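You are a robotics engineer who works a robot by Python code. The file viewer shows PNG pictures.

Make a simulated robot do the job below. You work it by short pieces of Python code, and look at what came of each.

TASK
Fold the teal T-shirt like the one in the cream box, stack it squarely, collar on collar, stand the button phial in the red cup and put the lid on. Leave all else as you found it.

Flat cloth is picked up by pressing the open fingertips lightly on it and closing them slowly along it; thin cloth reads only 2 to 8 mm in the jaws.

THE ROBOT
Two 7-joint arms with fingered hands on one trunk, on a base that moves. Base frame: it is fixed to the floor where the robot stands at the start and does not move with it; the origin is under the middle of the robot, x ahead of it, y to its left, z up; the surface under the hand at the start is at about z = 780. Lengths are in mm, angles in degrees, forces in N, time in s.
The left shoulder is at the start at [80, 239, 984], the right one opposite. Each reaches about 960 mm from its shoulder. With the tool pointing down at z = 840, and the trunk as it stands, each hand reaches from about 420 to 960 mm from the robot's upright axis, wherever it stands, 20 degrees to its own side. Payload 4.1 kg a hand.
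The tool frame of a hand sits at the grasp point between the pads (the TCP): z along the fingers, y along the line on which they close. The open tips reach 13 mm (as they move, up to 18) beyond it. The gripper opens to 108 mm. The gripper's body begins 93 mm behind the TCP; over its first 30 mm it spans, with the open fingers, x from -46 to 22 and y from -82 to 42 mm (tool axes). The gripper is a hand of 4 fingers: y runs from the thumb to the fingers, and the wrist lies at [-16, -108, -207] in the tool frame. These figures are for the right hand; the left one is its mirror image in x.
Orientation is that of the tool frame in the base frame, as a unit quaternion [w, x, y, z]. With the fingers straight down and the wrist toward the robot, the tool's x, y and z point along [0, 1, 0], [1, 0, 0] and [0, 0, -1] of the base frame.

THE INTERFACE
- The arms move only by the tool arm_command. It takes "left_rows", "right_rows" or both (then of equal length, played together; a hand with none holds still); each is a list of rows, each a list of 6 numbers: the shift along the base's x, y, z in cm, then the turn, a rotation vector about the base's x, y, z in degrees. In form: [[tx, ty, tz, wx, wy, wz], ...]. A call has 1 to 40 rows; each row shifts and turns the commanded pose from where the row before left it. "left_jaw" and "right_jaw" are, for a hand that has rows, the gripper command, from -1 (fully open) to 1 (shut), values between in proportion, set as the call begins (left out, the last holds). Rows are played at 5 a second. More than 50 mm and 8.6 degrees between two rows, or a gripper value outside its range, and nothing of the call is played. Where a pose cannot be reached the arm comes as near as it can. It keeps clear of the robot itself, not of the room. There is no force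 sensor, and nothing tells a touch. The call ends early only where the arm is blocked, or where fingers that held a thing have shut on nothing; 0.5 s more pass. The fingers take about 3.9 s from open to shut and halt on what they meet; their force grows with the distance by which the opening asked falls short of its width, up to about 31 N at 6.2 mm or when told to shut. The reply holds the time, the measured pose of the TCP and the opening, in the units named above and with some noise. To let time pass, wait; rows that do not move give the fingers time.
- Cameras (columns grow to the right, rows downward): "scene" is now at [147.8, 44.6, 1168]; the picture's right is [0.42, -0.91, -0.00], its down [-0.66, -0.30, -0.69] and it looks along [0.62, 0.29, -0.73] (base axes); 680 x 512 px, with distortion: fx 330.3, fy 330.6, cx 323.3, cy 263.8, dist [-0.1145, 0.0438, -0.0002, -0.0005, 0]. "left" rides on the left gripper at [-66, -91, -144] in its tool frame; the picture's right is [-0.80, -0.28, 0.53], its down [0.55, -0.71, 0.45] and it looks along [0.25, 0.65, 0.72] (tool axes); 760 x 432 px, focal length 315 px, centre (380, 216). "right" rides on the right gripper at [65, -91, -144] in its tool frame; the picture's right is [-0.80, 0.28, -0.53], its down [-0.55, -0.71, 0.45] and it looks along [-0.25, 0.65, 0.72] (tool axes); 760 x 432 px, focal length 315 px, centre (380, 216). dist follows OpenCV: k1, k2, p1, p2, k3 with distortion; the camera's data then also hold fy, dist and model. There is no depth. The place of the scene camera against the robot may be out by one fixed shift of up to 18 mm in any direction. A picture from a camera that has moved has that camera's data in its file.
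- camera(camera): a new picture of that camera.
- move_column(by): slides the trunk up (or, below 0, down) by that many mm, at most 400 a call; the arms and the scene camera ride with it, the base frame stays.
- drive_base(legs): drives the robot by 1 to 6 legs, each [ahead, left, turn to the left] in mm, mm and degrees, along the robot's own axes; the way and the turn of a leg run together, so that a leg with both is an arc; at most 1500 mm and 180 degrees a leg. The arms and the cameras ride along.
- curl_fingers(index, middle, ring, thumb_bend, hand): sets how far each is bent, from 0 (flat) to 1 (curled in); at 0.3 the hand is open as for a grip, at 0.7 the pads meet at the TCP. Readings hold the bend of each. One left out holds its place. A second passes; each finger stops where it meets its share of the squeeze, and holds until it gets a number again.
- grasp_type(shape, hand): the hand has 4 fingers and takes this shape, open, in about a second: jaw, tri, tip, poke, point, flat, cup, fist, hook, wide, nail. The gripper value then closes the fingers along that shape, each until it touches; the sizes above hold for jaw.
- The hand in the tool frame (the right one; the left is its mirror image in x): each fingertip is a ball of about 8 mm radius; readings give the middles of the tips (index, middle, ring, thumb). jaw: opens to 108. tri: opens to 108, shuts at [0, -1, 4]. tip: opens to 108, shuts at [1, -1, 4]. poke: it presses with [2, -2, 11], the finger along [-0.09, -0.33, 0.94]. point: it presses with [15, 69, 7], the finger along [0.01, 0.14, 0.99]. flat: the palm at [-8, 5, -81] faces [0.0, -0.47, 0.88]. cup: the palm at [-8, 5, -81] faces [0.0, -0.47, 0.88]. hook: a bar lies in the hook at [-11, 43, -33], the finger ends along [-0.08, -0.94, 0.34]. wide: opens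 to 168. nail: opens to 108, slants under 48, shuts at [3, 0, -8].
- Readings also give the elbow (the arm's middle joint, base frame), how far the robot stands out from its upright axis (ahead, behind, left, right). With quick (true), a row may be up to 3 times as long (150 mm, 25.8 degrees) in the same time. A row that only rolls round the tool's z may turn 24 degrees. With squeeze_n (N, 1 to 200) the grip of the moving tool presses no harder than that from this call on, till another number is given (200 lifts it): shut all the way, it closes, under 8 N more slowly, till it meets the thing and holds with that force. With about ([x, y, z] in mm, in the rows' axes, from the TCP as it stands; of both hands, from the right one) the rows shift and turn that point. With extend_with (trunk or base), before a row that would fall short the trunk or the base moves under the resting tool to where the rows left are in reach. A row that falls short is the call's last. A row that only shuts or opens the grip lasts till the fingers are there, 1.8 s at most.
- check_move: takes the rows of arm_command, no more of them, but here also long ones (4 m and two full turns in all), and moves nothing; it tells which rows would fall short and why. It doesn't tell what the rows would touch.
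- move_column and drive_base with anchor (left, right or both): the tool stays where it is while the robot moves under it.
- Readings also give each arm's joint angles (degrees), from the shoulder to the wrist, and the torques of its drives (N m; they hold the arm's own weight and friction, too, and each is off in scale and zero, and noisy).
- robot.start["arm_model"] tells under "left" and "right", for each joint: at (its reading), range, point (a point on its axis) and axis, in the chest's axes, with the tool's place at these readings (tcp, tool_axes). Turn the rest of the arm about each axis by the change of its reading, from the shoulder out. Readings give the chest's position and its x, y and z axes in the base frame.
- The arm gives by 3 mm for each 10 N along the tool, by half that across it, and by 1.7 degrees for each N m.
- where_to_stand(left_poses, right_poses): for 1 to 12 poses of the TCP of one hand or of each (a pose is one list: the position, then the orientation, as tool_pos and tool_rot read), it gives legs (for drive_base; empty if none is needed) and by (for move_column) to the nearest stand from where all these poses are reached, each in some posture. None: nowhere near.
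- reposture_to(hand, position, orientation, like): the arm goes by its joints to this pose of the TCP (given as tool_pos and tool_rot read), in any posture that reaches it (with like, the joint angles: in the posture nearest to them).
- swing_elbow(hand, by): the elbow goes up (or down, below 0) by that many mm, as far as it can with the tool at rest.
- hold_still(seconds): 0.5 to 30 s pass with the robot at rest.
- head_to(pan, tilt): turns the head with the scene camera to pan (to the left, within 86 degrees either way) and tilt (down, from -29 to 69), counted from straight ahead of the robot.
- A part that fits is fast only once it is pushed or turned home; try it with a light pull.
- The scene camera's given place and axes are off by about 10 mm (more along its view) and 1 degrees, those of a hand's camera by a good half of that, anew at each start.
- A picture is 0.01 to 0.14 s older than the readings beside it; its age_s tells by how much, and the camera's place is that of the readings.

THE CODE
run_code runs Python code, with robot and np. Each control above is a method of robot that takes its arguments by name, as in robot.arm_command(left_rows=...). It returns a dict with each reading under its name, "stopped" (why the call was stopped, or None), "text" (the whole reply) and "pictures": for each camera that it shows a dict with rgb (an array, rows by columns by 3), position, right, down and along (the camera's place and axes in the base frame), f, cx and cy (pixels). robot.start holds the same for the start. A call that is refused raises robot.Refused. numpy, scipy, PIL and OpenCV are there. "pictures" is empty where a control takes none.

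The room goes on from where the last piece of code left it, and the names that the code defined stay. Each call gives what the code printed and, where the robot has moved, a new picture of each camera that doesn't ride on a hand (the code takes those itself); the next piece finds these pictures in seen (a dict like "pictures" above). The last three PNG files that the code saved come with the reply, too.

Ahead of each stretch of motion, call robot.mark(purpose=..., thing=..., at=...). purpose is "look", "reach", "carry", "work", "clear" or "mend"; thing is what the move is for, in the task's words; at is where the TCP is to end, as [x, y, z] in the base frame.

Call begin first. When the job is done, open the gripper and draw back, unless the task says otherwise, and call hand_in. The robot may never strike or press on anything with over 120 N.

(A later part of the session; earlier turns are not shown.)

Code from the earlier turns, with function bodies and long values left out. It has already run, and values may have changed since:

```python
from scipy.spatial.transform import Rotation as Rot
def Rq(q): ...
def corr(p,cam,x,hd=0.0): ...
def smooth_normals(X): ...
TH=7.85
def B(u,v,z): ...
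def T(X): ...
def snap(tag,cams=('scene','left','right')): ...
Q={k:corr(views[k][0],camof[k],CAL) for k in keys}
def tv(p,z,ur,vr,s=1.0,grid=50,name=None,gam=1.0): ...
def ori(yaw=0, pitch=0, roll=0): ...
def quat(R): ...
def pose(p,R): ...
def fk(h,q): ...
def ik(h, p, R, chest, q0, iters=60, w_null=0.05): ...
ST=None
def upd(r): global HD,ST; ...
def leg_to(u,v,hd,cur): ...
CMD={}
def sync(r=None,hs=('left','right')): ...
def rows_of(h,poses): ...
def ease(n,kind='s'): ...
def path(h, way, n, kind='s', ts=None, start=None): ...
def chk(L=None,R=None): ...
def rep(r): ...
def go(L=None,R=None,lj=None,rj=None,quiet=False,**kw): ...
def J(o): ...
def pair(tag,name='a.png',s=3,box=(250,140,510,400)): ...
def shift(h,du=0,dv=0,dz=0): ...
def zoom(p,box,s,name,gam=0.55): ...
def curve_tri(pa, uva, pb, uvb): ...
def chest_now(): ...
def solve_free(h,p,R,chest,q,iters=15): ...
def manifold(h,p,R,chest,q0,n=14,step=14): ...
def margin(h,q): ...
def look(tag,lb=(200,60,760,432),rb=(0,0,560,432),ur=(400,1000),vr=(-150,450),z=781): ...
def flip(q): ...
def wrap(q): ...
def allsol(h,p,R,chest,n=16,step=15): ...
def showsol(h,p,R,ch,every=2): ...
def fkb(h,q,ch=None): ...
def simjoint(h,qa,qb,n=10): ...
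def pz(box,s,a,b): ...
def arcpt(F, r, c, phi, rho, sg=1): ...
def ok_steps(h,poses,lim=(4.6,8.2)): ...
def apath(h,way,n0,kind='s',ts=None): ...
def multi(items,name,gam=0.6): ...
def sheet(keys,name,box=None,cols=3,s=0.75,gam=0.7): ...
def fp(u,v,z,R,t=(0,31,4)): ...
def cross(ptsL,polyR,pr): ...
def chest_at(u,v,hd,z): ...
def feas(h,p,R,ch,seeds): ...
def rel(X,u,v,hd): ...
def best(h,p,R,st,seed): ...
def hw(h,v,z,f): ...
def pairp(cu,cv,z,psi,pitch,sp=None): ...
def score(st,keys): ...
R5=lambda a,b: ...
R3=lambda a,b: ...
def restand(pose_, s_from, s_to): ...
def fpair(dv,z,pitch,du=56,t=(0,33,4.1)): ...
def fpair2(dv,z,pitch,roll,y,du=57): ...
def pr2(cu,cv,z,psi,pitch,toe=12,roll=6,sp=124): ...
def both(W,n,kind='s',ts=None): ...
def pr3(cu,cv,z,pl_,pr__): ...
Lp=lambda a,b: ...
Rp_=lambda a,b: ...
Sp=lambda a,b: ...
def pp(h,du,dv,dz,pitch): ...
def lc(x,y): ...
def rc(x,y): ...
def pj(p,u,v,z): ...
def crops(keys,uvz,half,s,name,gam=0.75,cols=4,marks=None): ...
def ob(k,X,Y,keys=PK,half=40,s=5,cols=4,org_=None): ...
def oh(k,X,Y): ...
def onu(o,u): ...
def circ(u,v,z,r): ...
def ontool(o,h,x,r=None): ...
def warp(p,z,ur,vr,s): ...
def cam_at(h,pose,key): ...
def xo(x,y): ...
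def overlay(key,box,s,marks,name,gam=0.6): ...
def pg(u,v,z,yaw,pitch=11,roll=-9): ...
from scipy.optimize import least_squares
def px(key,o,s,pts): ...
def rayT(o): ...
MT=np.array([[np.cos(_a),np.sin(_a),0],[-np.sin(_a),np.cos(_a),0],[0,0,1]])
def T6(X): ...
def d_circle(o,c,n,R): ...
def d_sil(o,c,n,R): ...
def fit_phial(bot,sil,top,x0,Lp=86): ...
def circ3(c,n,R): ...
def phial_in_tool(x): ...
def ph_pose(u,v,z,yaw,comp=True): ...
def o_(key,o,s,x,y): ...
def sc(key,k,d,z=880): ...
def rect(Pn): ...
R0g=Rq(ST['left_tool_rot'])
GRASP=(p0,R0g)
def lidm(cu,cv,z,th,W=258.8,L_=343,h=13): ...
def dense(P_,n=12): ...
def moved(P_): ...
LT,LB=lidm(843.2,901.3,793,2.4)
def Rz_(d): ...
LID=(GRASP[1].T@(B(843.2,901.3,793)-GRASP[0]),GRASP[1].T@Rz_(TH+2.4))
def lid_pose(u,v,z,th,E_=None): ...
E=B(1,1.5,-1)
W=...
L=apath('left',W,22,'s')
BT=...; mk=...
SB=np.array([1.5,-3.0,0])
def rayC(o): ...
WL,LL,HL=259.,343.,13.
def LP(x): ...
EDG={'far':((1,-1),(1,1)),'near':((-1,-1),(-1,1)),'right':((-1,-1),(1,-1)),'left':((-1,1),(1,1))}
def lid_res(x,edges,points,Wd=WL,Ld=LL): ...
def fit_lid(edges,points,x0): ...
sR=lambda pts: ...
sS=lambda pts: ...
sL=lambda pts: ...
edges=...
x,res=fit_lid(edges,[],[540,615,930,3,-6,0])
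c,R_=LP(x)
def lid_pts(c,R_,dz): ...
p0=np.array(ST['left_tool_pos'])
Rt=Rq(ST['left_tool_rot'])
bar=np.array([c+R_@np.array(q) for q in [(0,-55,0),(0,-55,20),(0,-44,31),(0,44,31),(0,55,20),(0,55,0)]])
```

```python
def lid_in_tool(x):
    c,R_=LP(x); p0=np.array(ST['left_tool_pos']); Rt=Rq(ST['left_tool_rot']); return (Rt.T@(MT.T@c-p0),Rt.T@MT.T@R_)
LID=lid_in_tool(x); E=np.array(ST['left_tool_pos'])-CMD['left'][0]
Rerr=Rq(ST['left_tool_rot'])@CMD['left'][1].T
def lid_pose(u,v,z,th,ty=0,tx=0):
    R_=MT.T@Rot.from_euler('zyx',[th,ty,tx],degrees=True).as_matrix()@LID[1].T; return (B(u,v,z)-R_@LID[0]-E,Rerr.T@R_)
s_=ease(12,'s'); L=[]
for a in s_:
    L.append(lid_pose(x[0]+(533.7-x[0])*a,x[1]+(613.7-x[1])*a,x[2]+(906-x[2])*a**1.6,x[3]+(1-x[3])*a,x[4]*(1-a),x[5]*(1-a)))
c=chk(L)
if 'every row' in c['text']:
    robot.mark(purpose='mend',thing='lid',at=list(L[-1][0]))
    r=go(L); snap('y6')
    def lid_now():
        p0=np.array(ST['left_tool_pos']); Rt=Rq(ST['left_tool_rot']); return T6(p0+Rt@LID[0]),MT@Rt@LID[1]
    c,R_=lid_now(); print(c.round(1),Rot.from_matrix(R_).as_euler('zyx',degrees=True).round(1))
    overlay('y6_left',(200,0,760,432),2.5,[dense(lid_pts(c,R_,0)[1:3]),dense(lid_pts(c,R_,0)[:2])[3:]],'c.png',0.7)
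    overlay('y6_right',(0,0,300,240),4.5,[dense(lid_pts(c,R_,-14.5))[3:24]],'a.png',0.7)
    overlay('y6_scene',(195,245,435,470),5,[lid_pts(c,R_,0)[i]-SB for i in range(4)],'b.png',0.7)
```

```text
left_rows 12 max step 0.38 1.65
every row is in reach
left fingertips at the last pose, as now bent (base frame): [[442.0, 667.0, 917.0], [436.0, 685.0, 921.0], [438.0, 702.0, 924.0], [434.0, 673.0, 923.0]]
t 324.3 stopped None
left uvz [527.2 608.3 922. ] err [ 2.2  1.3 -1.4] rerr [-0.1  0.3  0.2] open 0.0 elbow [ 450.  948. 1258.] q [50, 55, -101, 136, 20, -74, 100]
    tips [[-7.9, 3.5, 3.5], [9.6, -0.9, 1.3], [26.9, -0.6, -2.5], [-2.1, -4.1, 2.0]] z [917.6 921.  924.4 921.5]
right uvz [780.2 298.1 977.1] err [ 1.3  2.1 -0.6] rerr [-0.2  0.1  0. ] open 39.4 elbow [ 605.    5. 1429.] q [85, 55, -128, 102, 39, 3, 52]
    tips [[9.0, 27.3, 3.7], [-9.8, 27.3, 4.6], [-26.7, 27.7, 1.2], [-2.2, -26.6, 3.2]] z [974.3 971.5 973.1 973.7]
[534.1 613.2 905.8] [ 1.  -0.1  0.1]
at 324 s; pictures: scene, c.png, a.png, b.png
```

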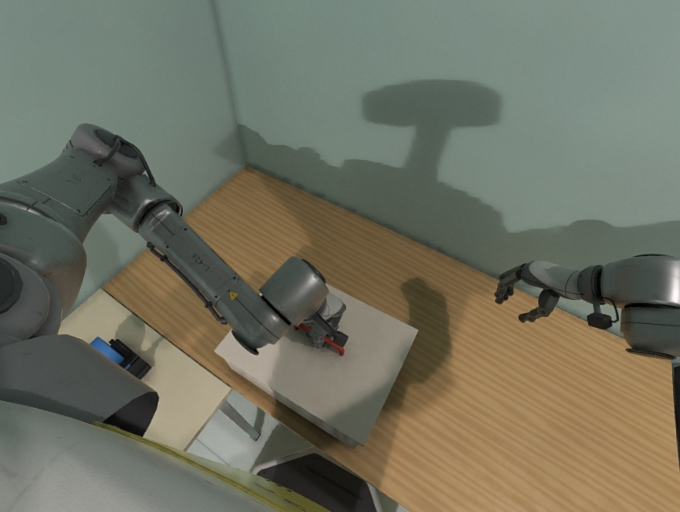

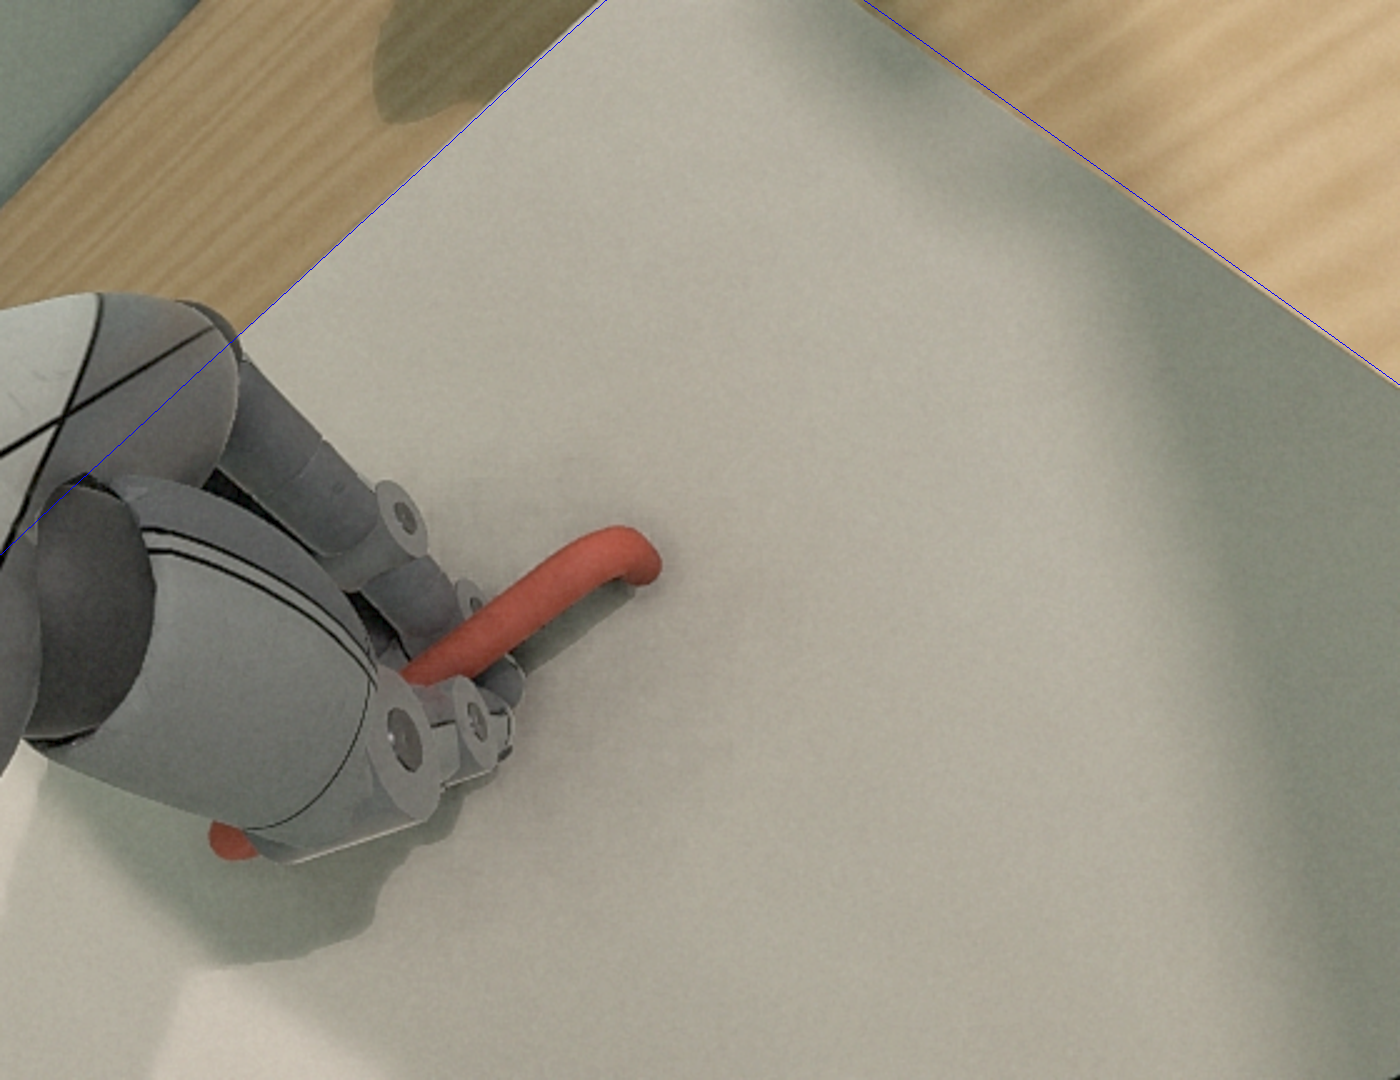

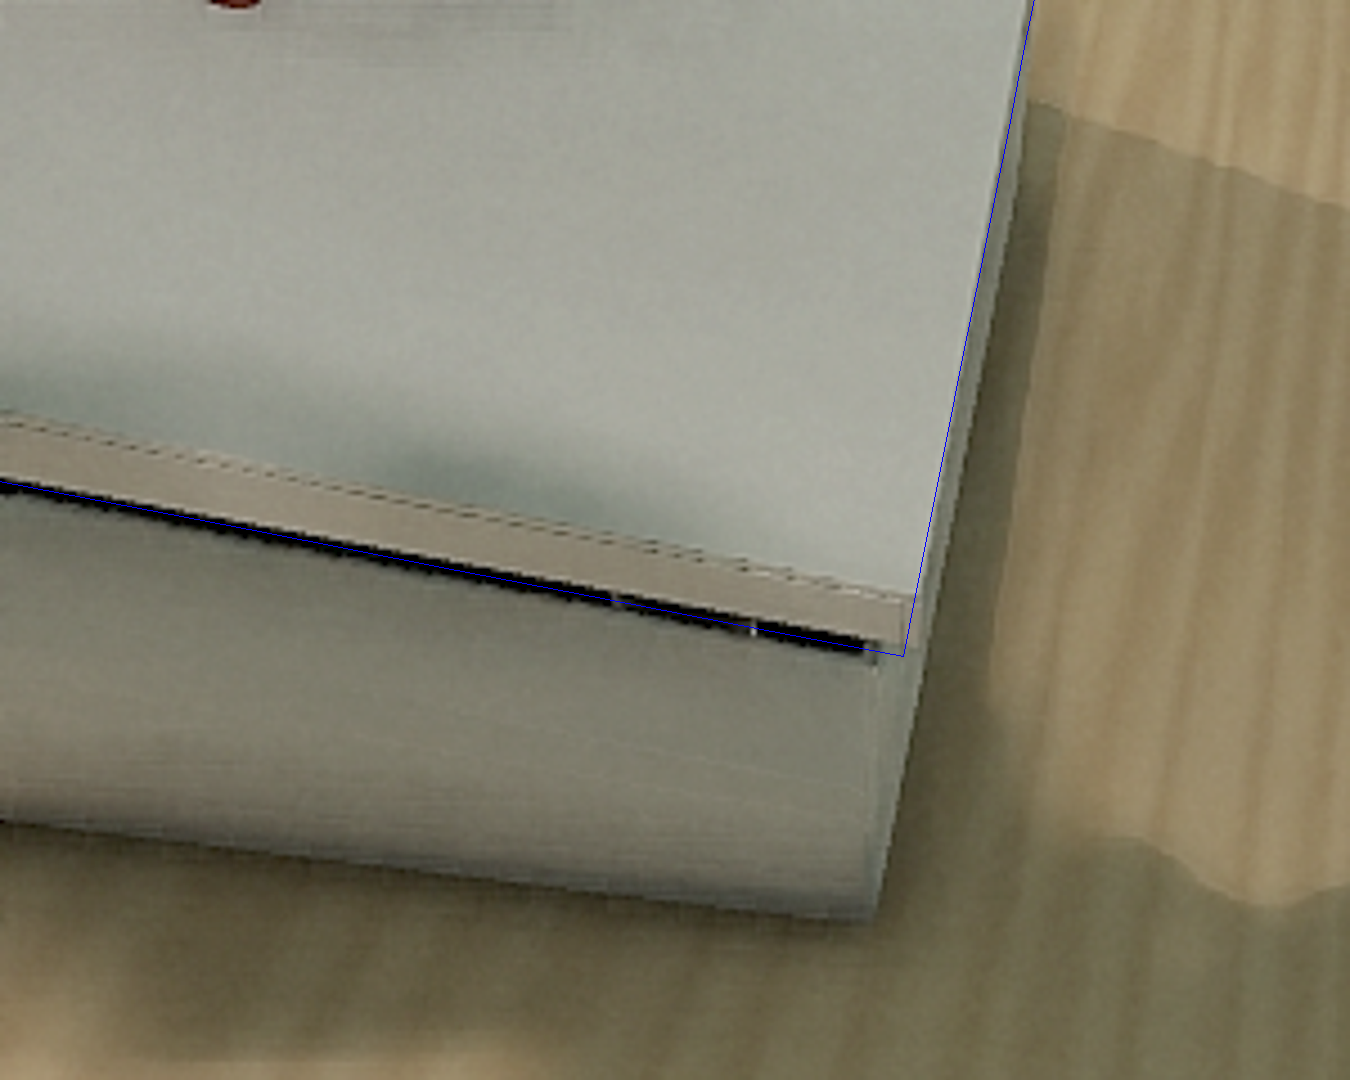

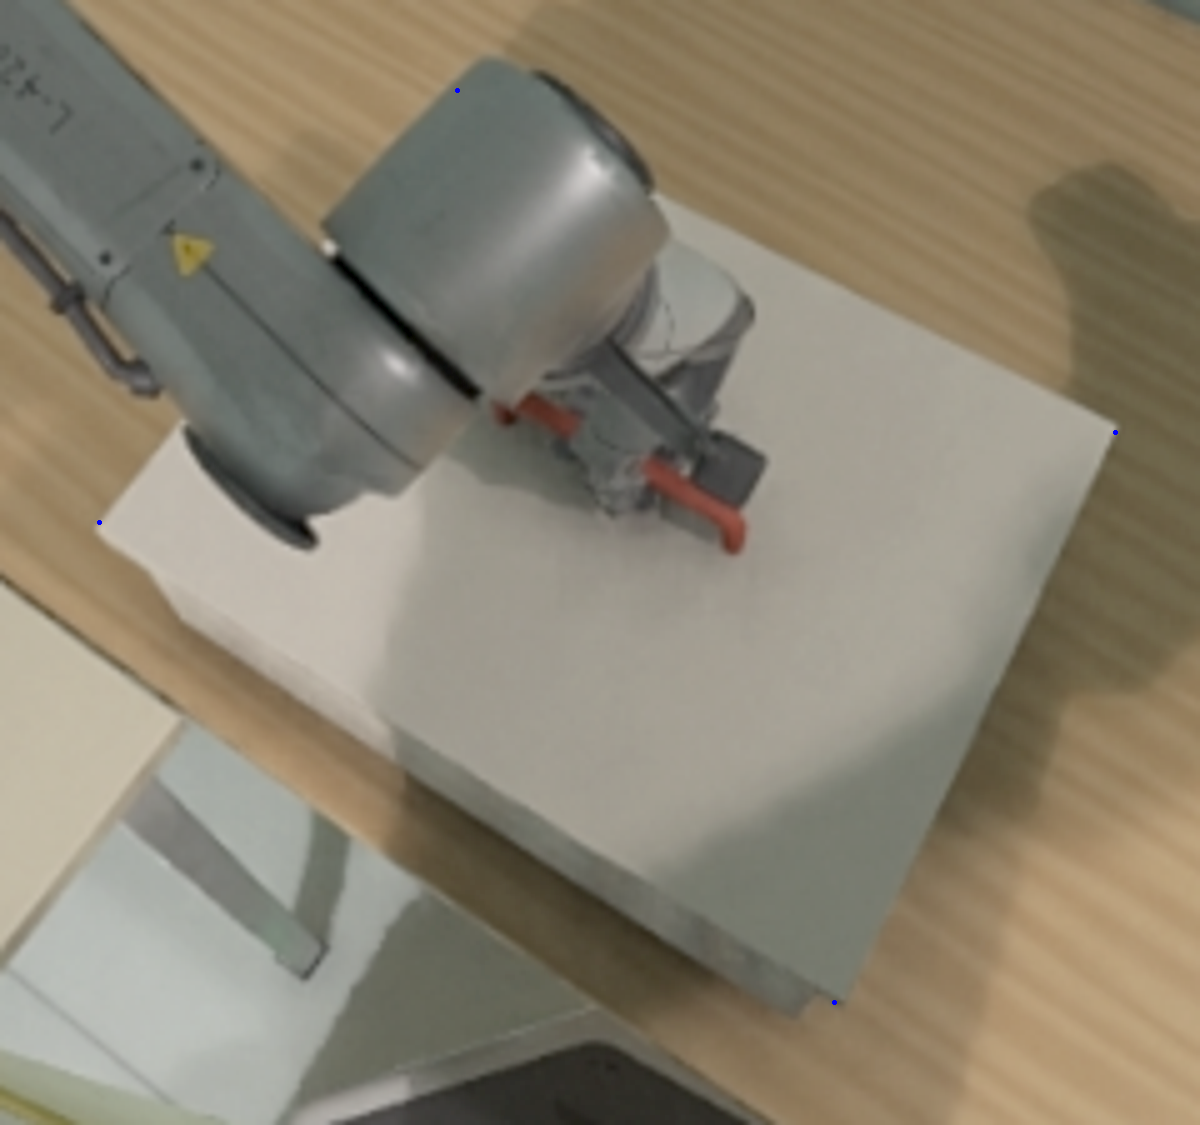

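```python
sR=lambda pts:px('y6_right',(0,0),4.5,pts); sS=lambda pts:px('y6_scene',(195,245),5,pts); sL=lambda pts:px('y6_left',(200,0),2.5,pts)
edges=[('right',-14,sR([(3,478),(500,570),(860,639)])),('right',-2,sR([(15,422),(520,527),(900,600)])),('far',-14,sR([(911,647),(1036,5)])),
 ('far',0,sS([(662,193),(900,314),(1118,426)])),('right',0,sS([(1119,428),(990,697),(840,1000)])),('near',0,sS([(97,528),(836,1003)])),('left',0,sS([(97,526),(185,422)])),
 ('far',0,sL([(240,334),(420,166),(598,1)])),('right',0,sL([(858,1),(1130,197),(1398,388)]))]
x6,res=fit_lid(edges,[],[534,613,906,1,0,0]); print(x6.round(2),res)
c,R_=LP(x6); print(lid_pts(c,R_,-14)[:4].round(1))
zoom(Q['y6_right'],(150,80,240,170),12,'a.png',0.8)
zoom(Q['y6_scene'],(200,330,280,410),12,'b.png',0.8)
zoom(Q['y6_scene'],(320,390,400,470),12,'c.png',0.6)
```

```text
[534.5 613.8 904.9   1.2  -0.6  -0.2] [-0.2  0.1 -0.1  0.5 -0.1  0.5  0.1 -0.5 -1.  -1.1 -0.8 -1.1 -0.9 -0.8
  1.   0.5  0.6 -0.1  0.4  0.3  0.4  0.4  0.3 -0. ]
[[408.9 439.5 890.2]
 [667.8 445.1 892.8]
 [660.4 788.  891.7]
 [401.5 782.4 889.1]]
at 324 s; pictures: a.png, b.png, c.png
```

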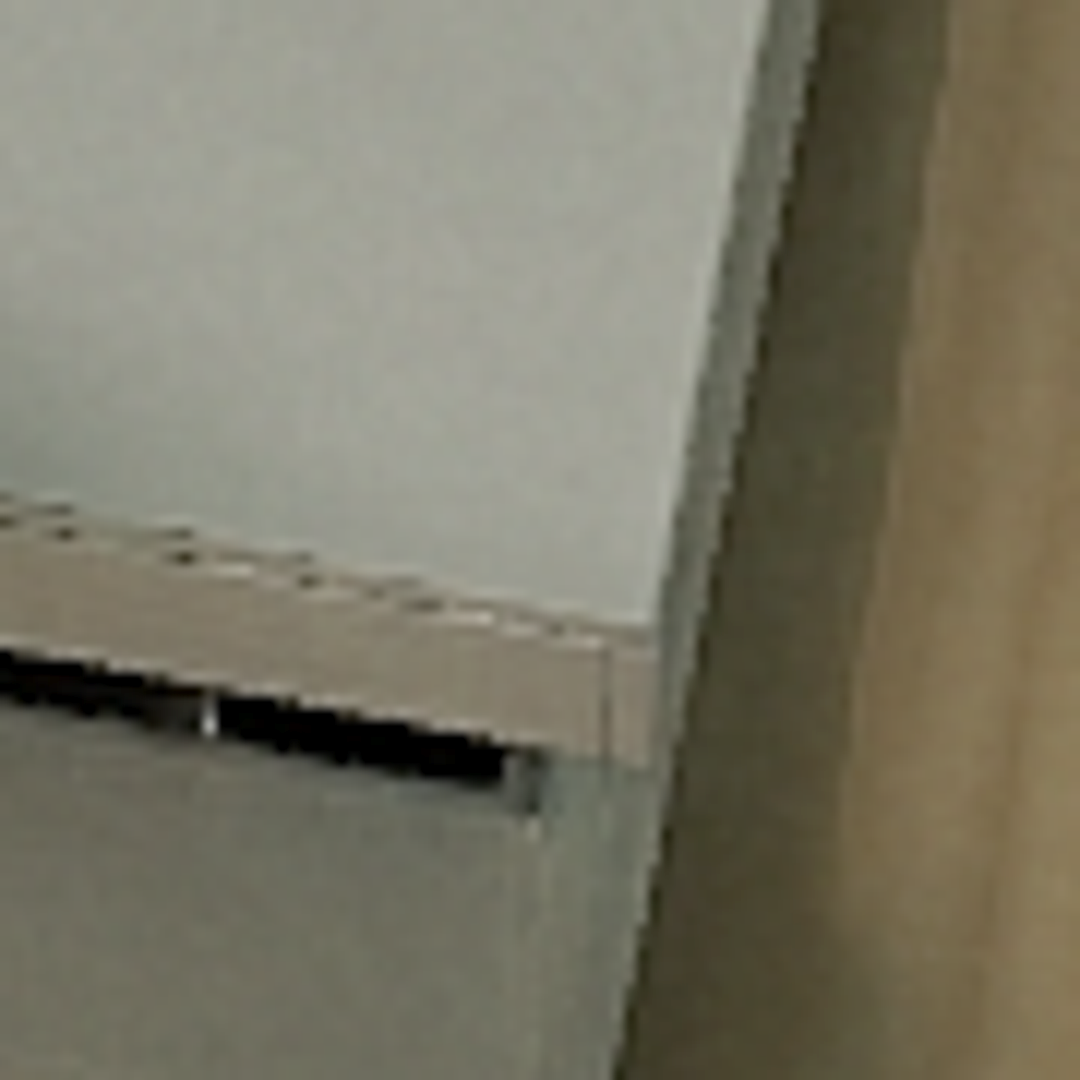

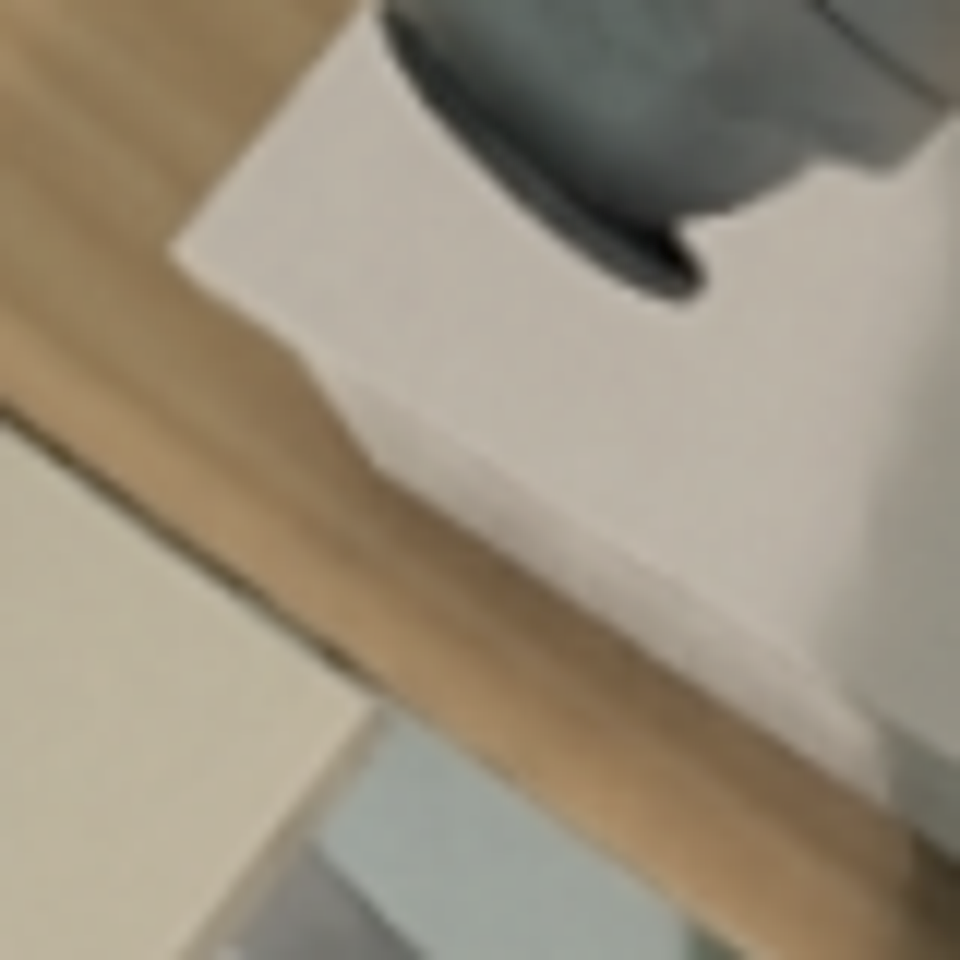

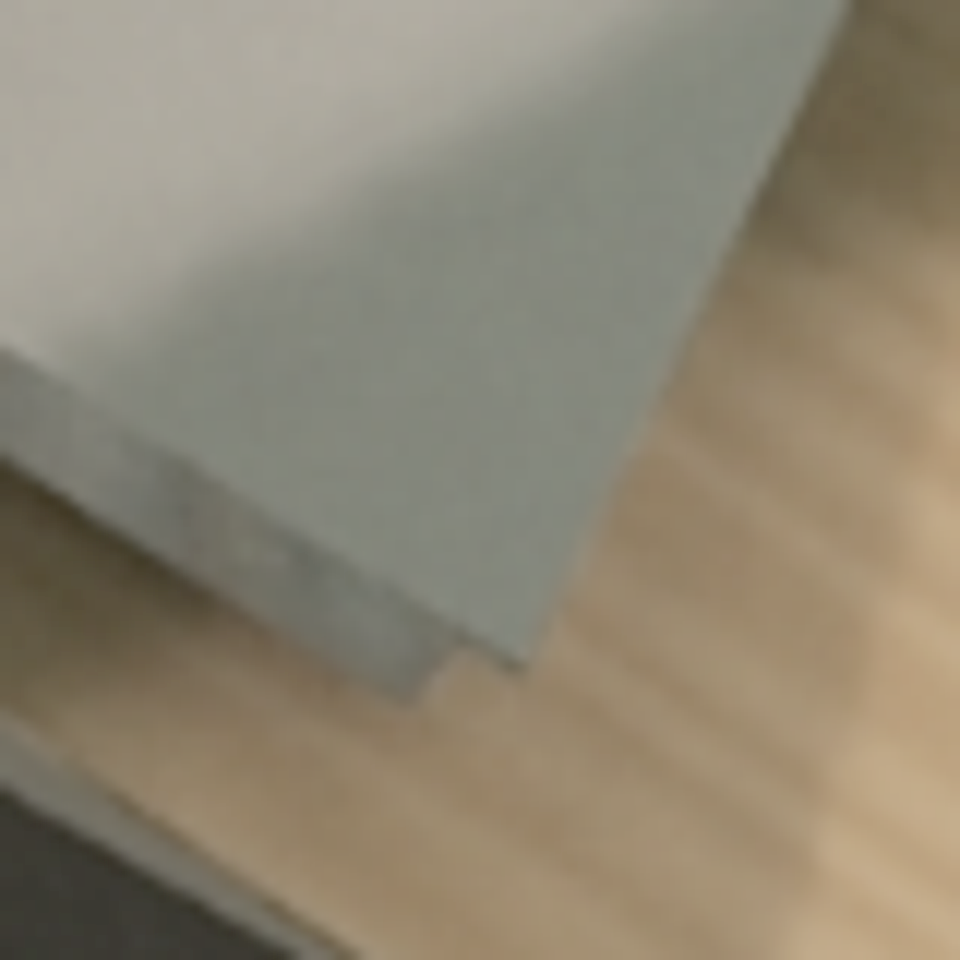

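```python
LID=lid_in_tool(x6); E=np.array(ST['left_tool_pos'])-CMD['left'][0]; Rerr=Rq(ST['left_tool_rot'])@CMD['left'][1].T
L=[lid_pose(534.5-1.0*a,613.8-0.1*a,z,1.2-0.2*a,-0.6*(1-a),-0.2*(1-a)) for a,z in zip((0.4,0.8,1,1,1,1,1,1,1),(904,902,899.5,896.5,893.5,890.5,887.5,885,883.5))]
robot.mark(purpose='carry',thing='lid',at=list(L[-1][0]))
r=go(L); snap('y7'); print(r['left_joint torques'])
c,R_=lid_now(); print(c.round(1),Rot.from_matrix(R_).as_euler('zyx',degrees=True).round(1))
overlay('y7_left',(200,0,760,432),2.5,[dense(lid_pts(c,R_,0)[1:3]),dense(lid_pts(c,R_,0)[:2])[3:]],'c.png',0.7)
overlay('y7_right',(0,0,300,240),4.5,[dense(lid_pts(c,R_,-14))[3:24]],'a.png',0.7)
overlay('y7_scene',(195,245,435,470),5,[lid_pts(c,R_,0)[i]-SB for i in range(4)],'b.png',0.7)
```

```text
t 326.6 stopped None
left uvz [526.3 609.  900.5] err [ 2.1  2.1 -1.5] rerr [ 0.  -0.   0.1] open 0.0 elbow [ 446.  945. 1245.] q [48, 54, -102, 133, 18, -73, 99]
    tips [[-7.9, 3.5, 3.5], [9.6, -0.9, 1.3], [27.7, 0.2, -1.8], [-2.1, -4.1, 2.0]] z [896.  899.6 902.1 900. ]
right uvz [780.1 298.1 977.1] err [ 1.2  2.2 -0.6] rerr [-0.2  0.1  0. ] open 39.4 elbow [ 605.    5. 1429.] q [85, 55, -128, 102, 39, 3, 52]
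    tips [[9.0, 27.3, 3.7], [-9.8, 27.3, 4.6], [-26.7, 27.7, 1.2], [-2.2, -26.6, 3.2]] z [974.3 971.5 973.1 973.7]
[14.39, 7.24, 6.23, 4.97, -1.4, 0.09, 0.03]
[533.5 614.5 883.4] [ 0.9 -0.3  0.1]
at 327 s; pictures: scene, c.png, a.png, b.png
```

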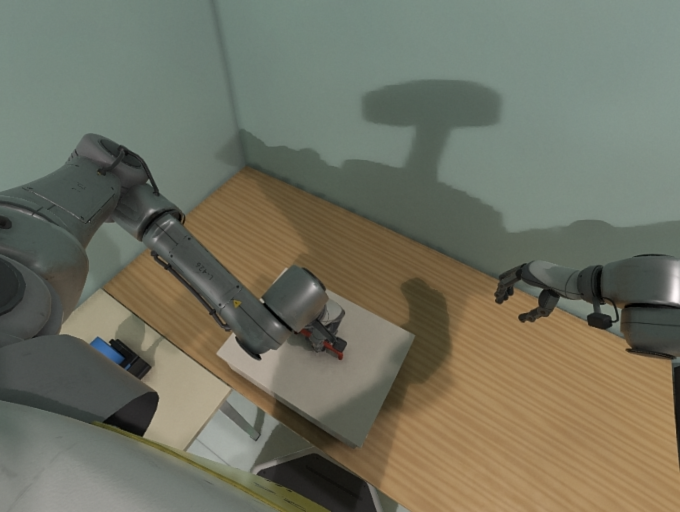

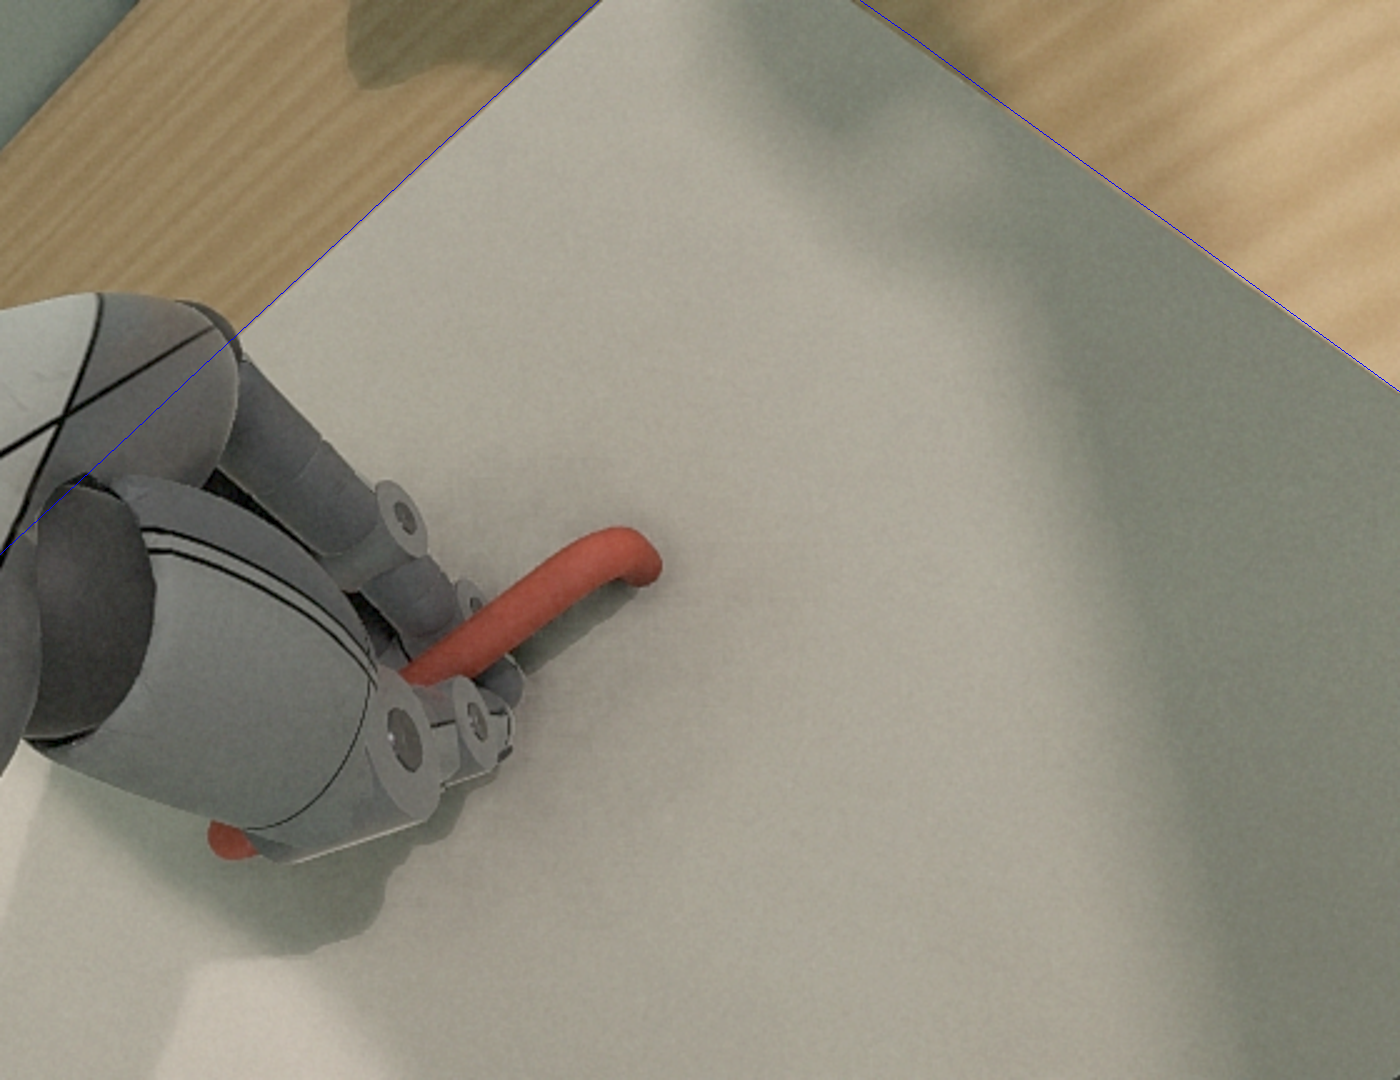

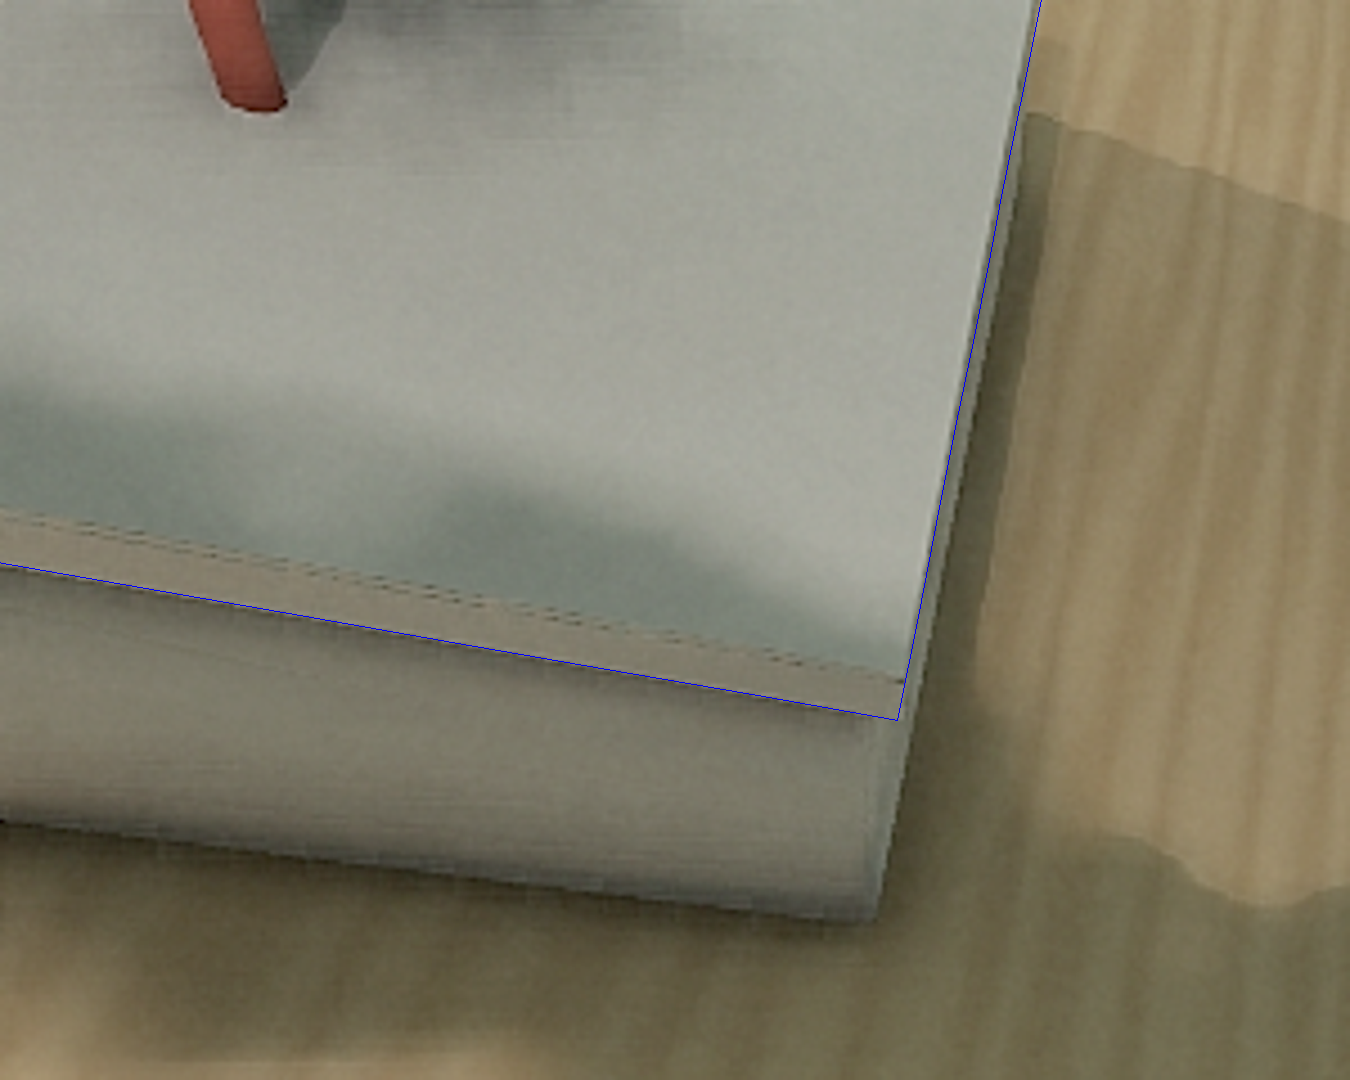

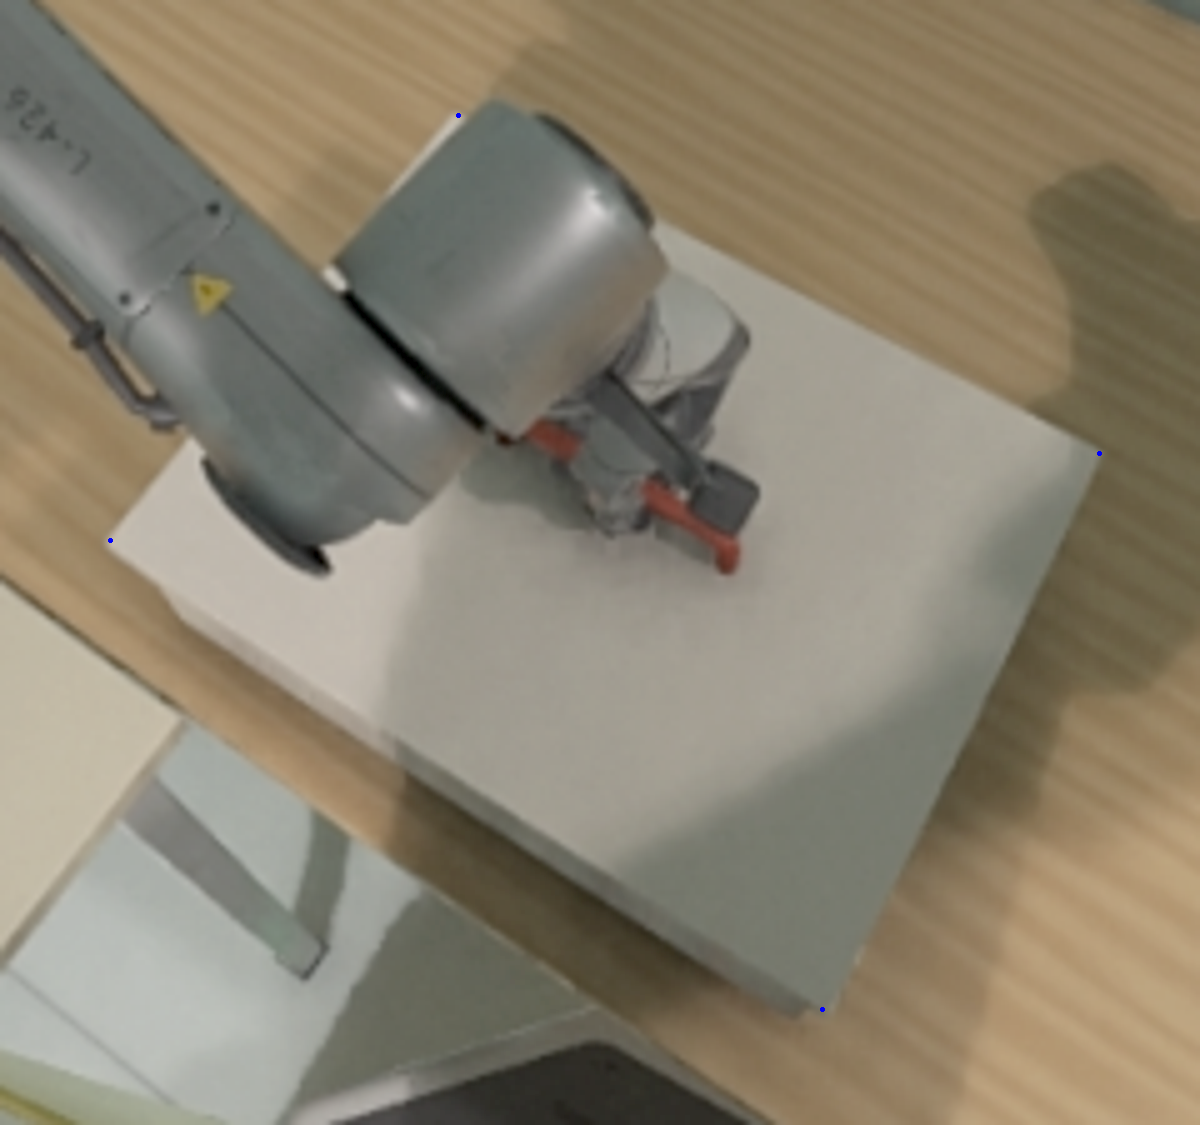

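```python
L=[shift('left',0,-0.3,dz) for dz in (-1.2,-2.4,-3.2)]
robot.mark(purpose='work',thing='lid',at=list(L[-1][0]))
r=go(L); snap('y8'); print(r['left_joint torques'])
c,R_=lid_now(); print(c.round(1),Rot.from_matrix(R_).as_euler('zyx',degrees=True).round(1))
multi([('y7_right',(110,100,230,220),6),('y8_right',(110,100,230,220),6)],'a.png',0.7)
multi([('y7_left',(340,150,520,330),4),('y8_left',(340,150,520,330),4)],'b.png',0.7)
def vedge(key,xc,y0,y1):
    g=np.asarray(Q[key]['rgb']).astype(float)[y0:y1,xc-2:xc+3].mean((1,2)); return g.round().astype(int).tolist()
for k in ('y7_right','y8_right'): print(k,vedge(k,30,116,136),vedge(k,150,140,158))
```

```text
t 327.7 stopped None
left uvz [525.6 608.5 898. ] err [ 1.5  1.9 -0.8] rerr [ 0.  -0.   0.1] open 0.0 elbow [ 446.  944. 1243.] q [47, 54, -102, 132, 18, -73, 99]
    tips [[-7.9, 3.5, 3.5], [9.6, -0.9, 1.3], [27.7, 0.2, -1.8], [-2.1, -4.1, 2.0]] z [893.5 897.1 899.6 897.5]
right uvz [780.1 298.1 977.1] err [ 1.2  2.2 -0.6] rerr [-0.2  0.1  0. ] open 39.4 elbow [ 605.    5. 1429.] q [85, 55, -128, 102, 39, 3, 52]
    tips [[9.0, 27.3, 3.7], [-9.8, 27.3, 4.6], [-26.7, 27.7, 1.2], [-2.2, -26.6, 3.2]] z [974.3 971.5 973.1 973.7]
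[14.38, 6.83, 6.02, 4.91, -1.28, 0.2, 0.0]
[532.9 614.  880.9] [ 0.9 -0.3  0.1]
y7_right [86, 91, 68, 98, 70, 92, 91, 91, 89, 91, 90, 88, 91, 93, 88, 47, 60, 61, 62, 64] [82, 92, 75, 94, 88, 87, 87, 87, 87, 85, 92, 74, 51, 60, 64, 65, 67, 72]
y8_right [85, 85, 85, 86, 72, 92, 79, 84, 90, 90, 89, 88, 88, 88, 90, 89, 97, 49, 58, 58] [87, 87, 87, 84, 74, 86, 85, 85, 82, 83, 86, 83, 87, 87, 53, 56, 62, 62]
at 328 s; pictures: scene, a.png, b.png
```

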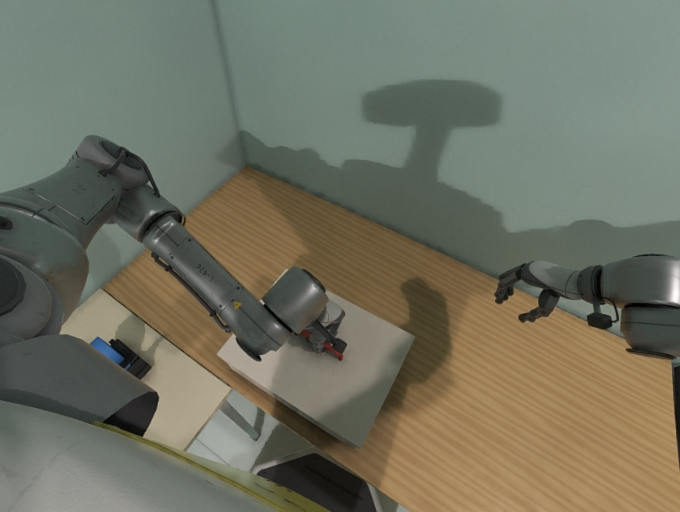

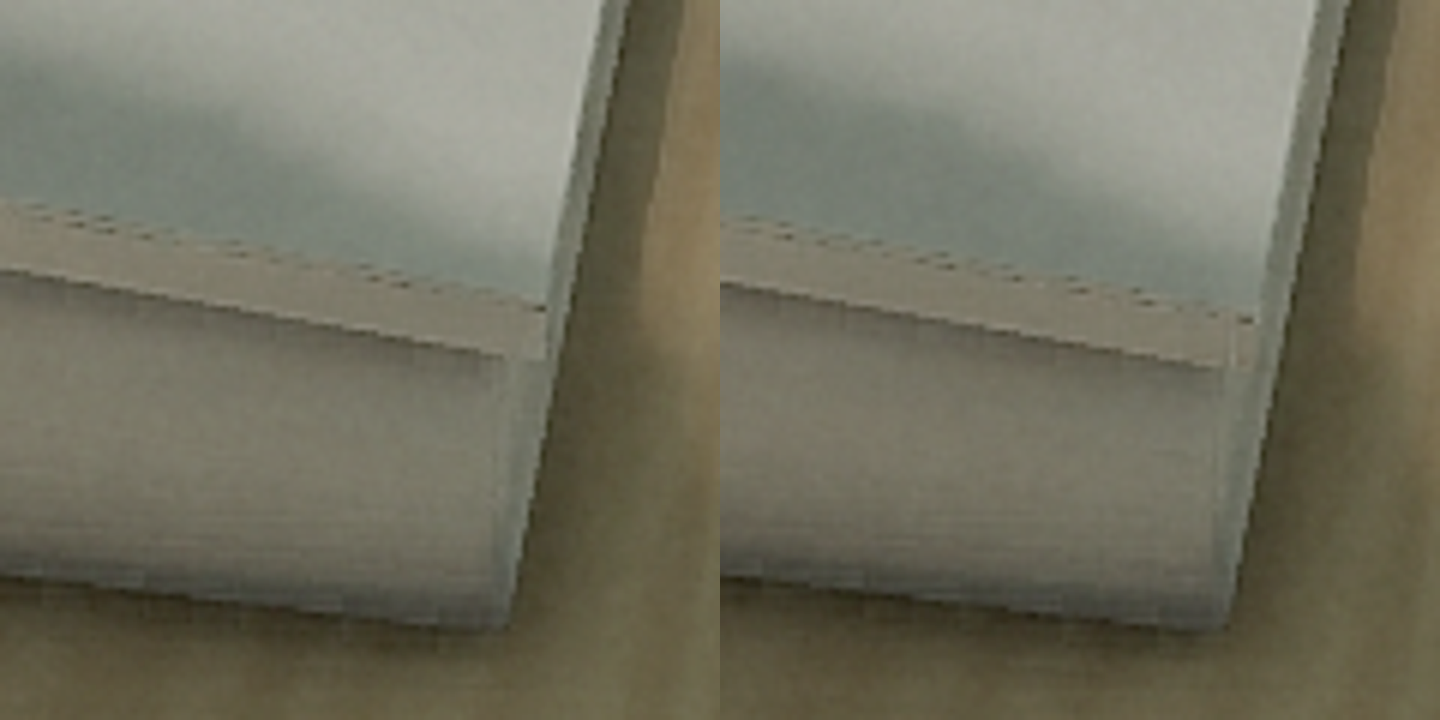

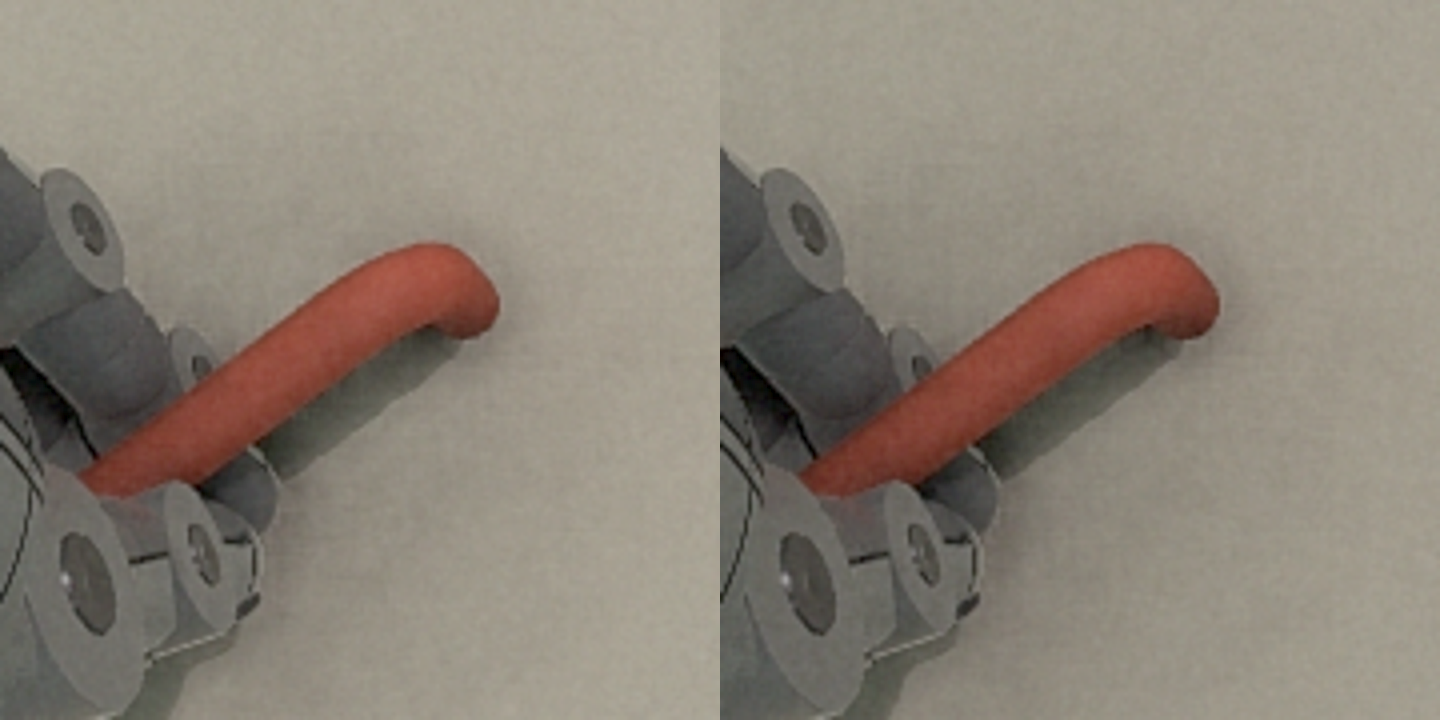

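```python
L=[shift('left',0.2,0,dz) for dz in (-1.3,-2.6,-3.6)]
r=go(L); snap('y9'); print(r['left_joint torques'])
c,R_=lid_now(); print(c.round(1),Rot.from_matrix(R_).as_euler('zyx',degrees=True).round(1))
multi([('y8_right',(110,100,230,220),6),('y9_right',(110,100,230,220),6)],'a.png',0.7)
multi([('y8_left',(340,150,520,330),4),('y9_left',(340,150,520,330),4)],'b.png',0.7)
for k in ('y8_right','y9_right'): print(k,vedge(k,30,120,140),vedge(k,150,144,162))
```

```text
t 328.8 stopped None
left uvz [526.7 607.6 896.4] err [2.3 0.9 1.2] rerr [-0.1 -0.2  0.1] open 0.0 elbow [ 446.  944. 1242.] q [47, 54, -102, 132, 18, -73, 99]
    tips [[-4.3, 4.0, 4.4], [9.6, -0.9, 1.3], [27.7, 0.2, -1.8], [-2.3, -4.6, 2.2]] z [890.9 895.4 897.9 895.9]
right uvz [780.1 298.2 977. ] err [ 1.2  2.3 -0.7] rerr [-0.2  0.1  0. ] open 39.4 elbow [ 605.    5. 1429.] q [85, 55, -128, 101, 39, 4, 52]
    tips [[9.0, 27.3, 3.7], [-9.8, 27.3, 4.6], [-26.7, 27.7, 1.2], [-2.2, -26.6, 3.2]] z [974.2 971.4 973.  973.6]
[12.78, 7.82, 4.47, 2.89, -0.69, -0.55, -0.16]
[534.  613.  879.3] [ 0.9 -0.4 -0.1]
y8_right [72, 92, 79, 84, 90, 90, 89, 88, 88, 88, 90, 89, 97, 49, 58, 58, 63, 63, 65, 71] [74, 86, 85, 85, 82, 83, 86, 83, 87, 87, 53, 56, 62, 62, 64, 67, 71, 73]
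y9_right [81, 97, 84, 91, 95, 94, 94, 92, 93, 93, 95, 93, 101, 51, 59, 63, 68, 68, 72, 74] [82, 87, 91, 90, 88, 91, 89, 88, 90, 94, 54, 56, 62, 63, 66, 72, 76, 78]
at 329 s; pictures: scene, a.png, b.png
```

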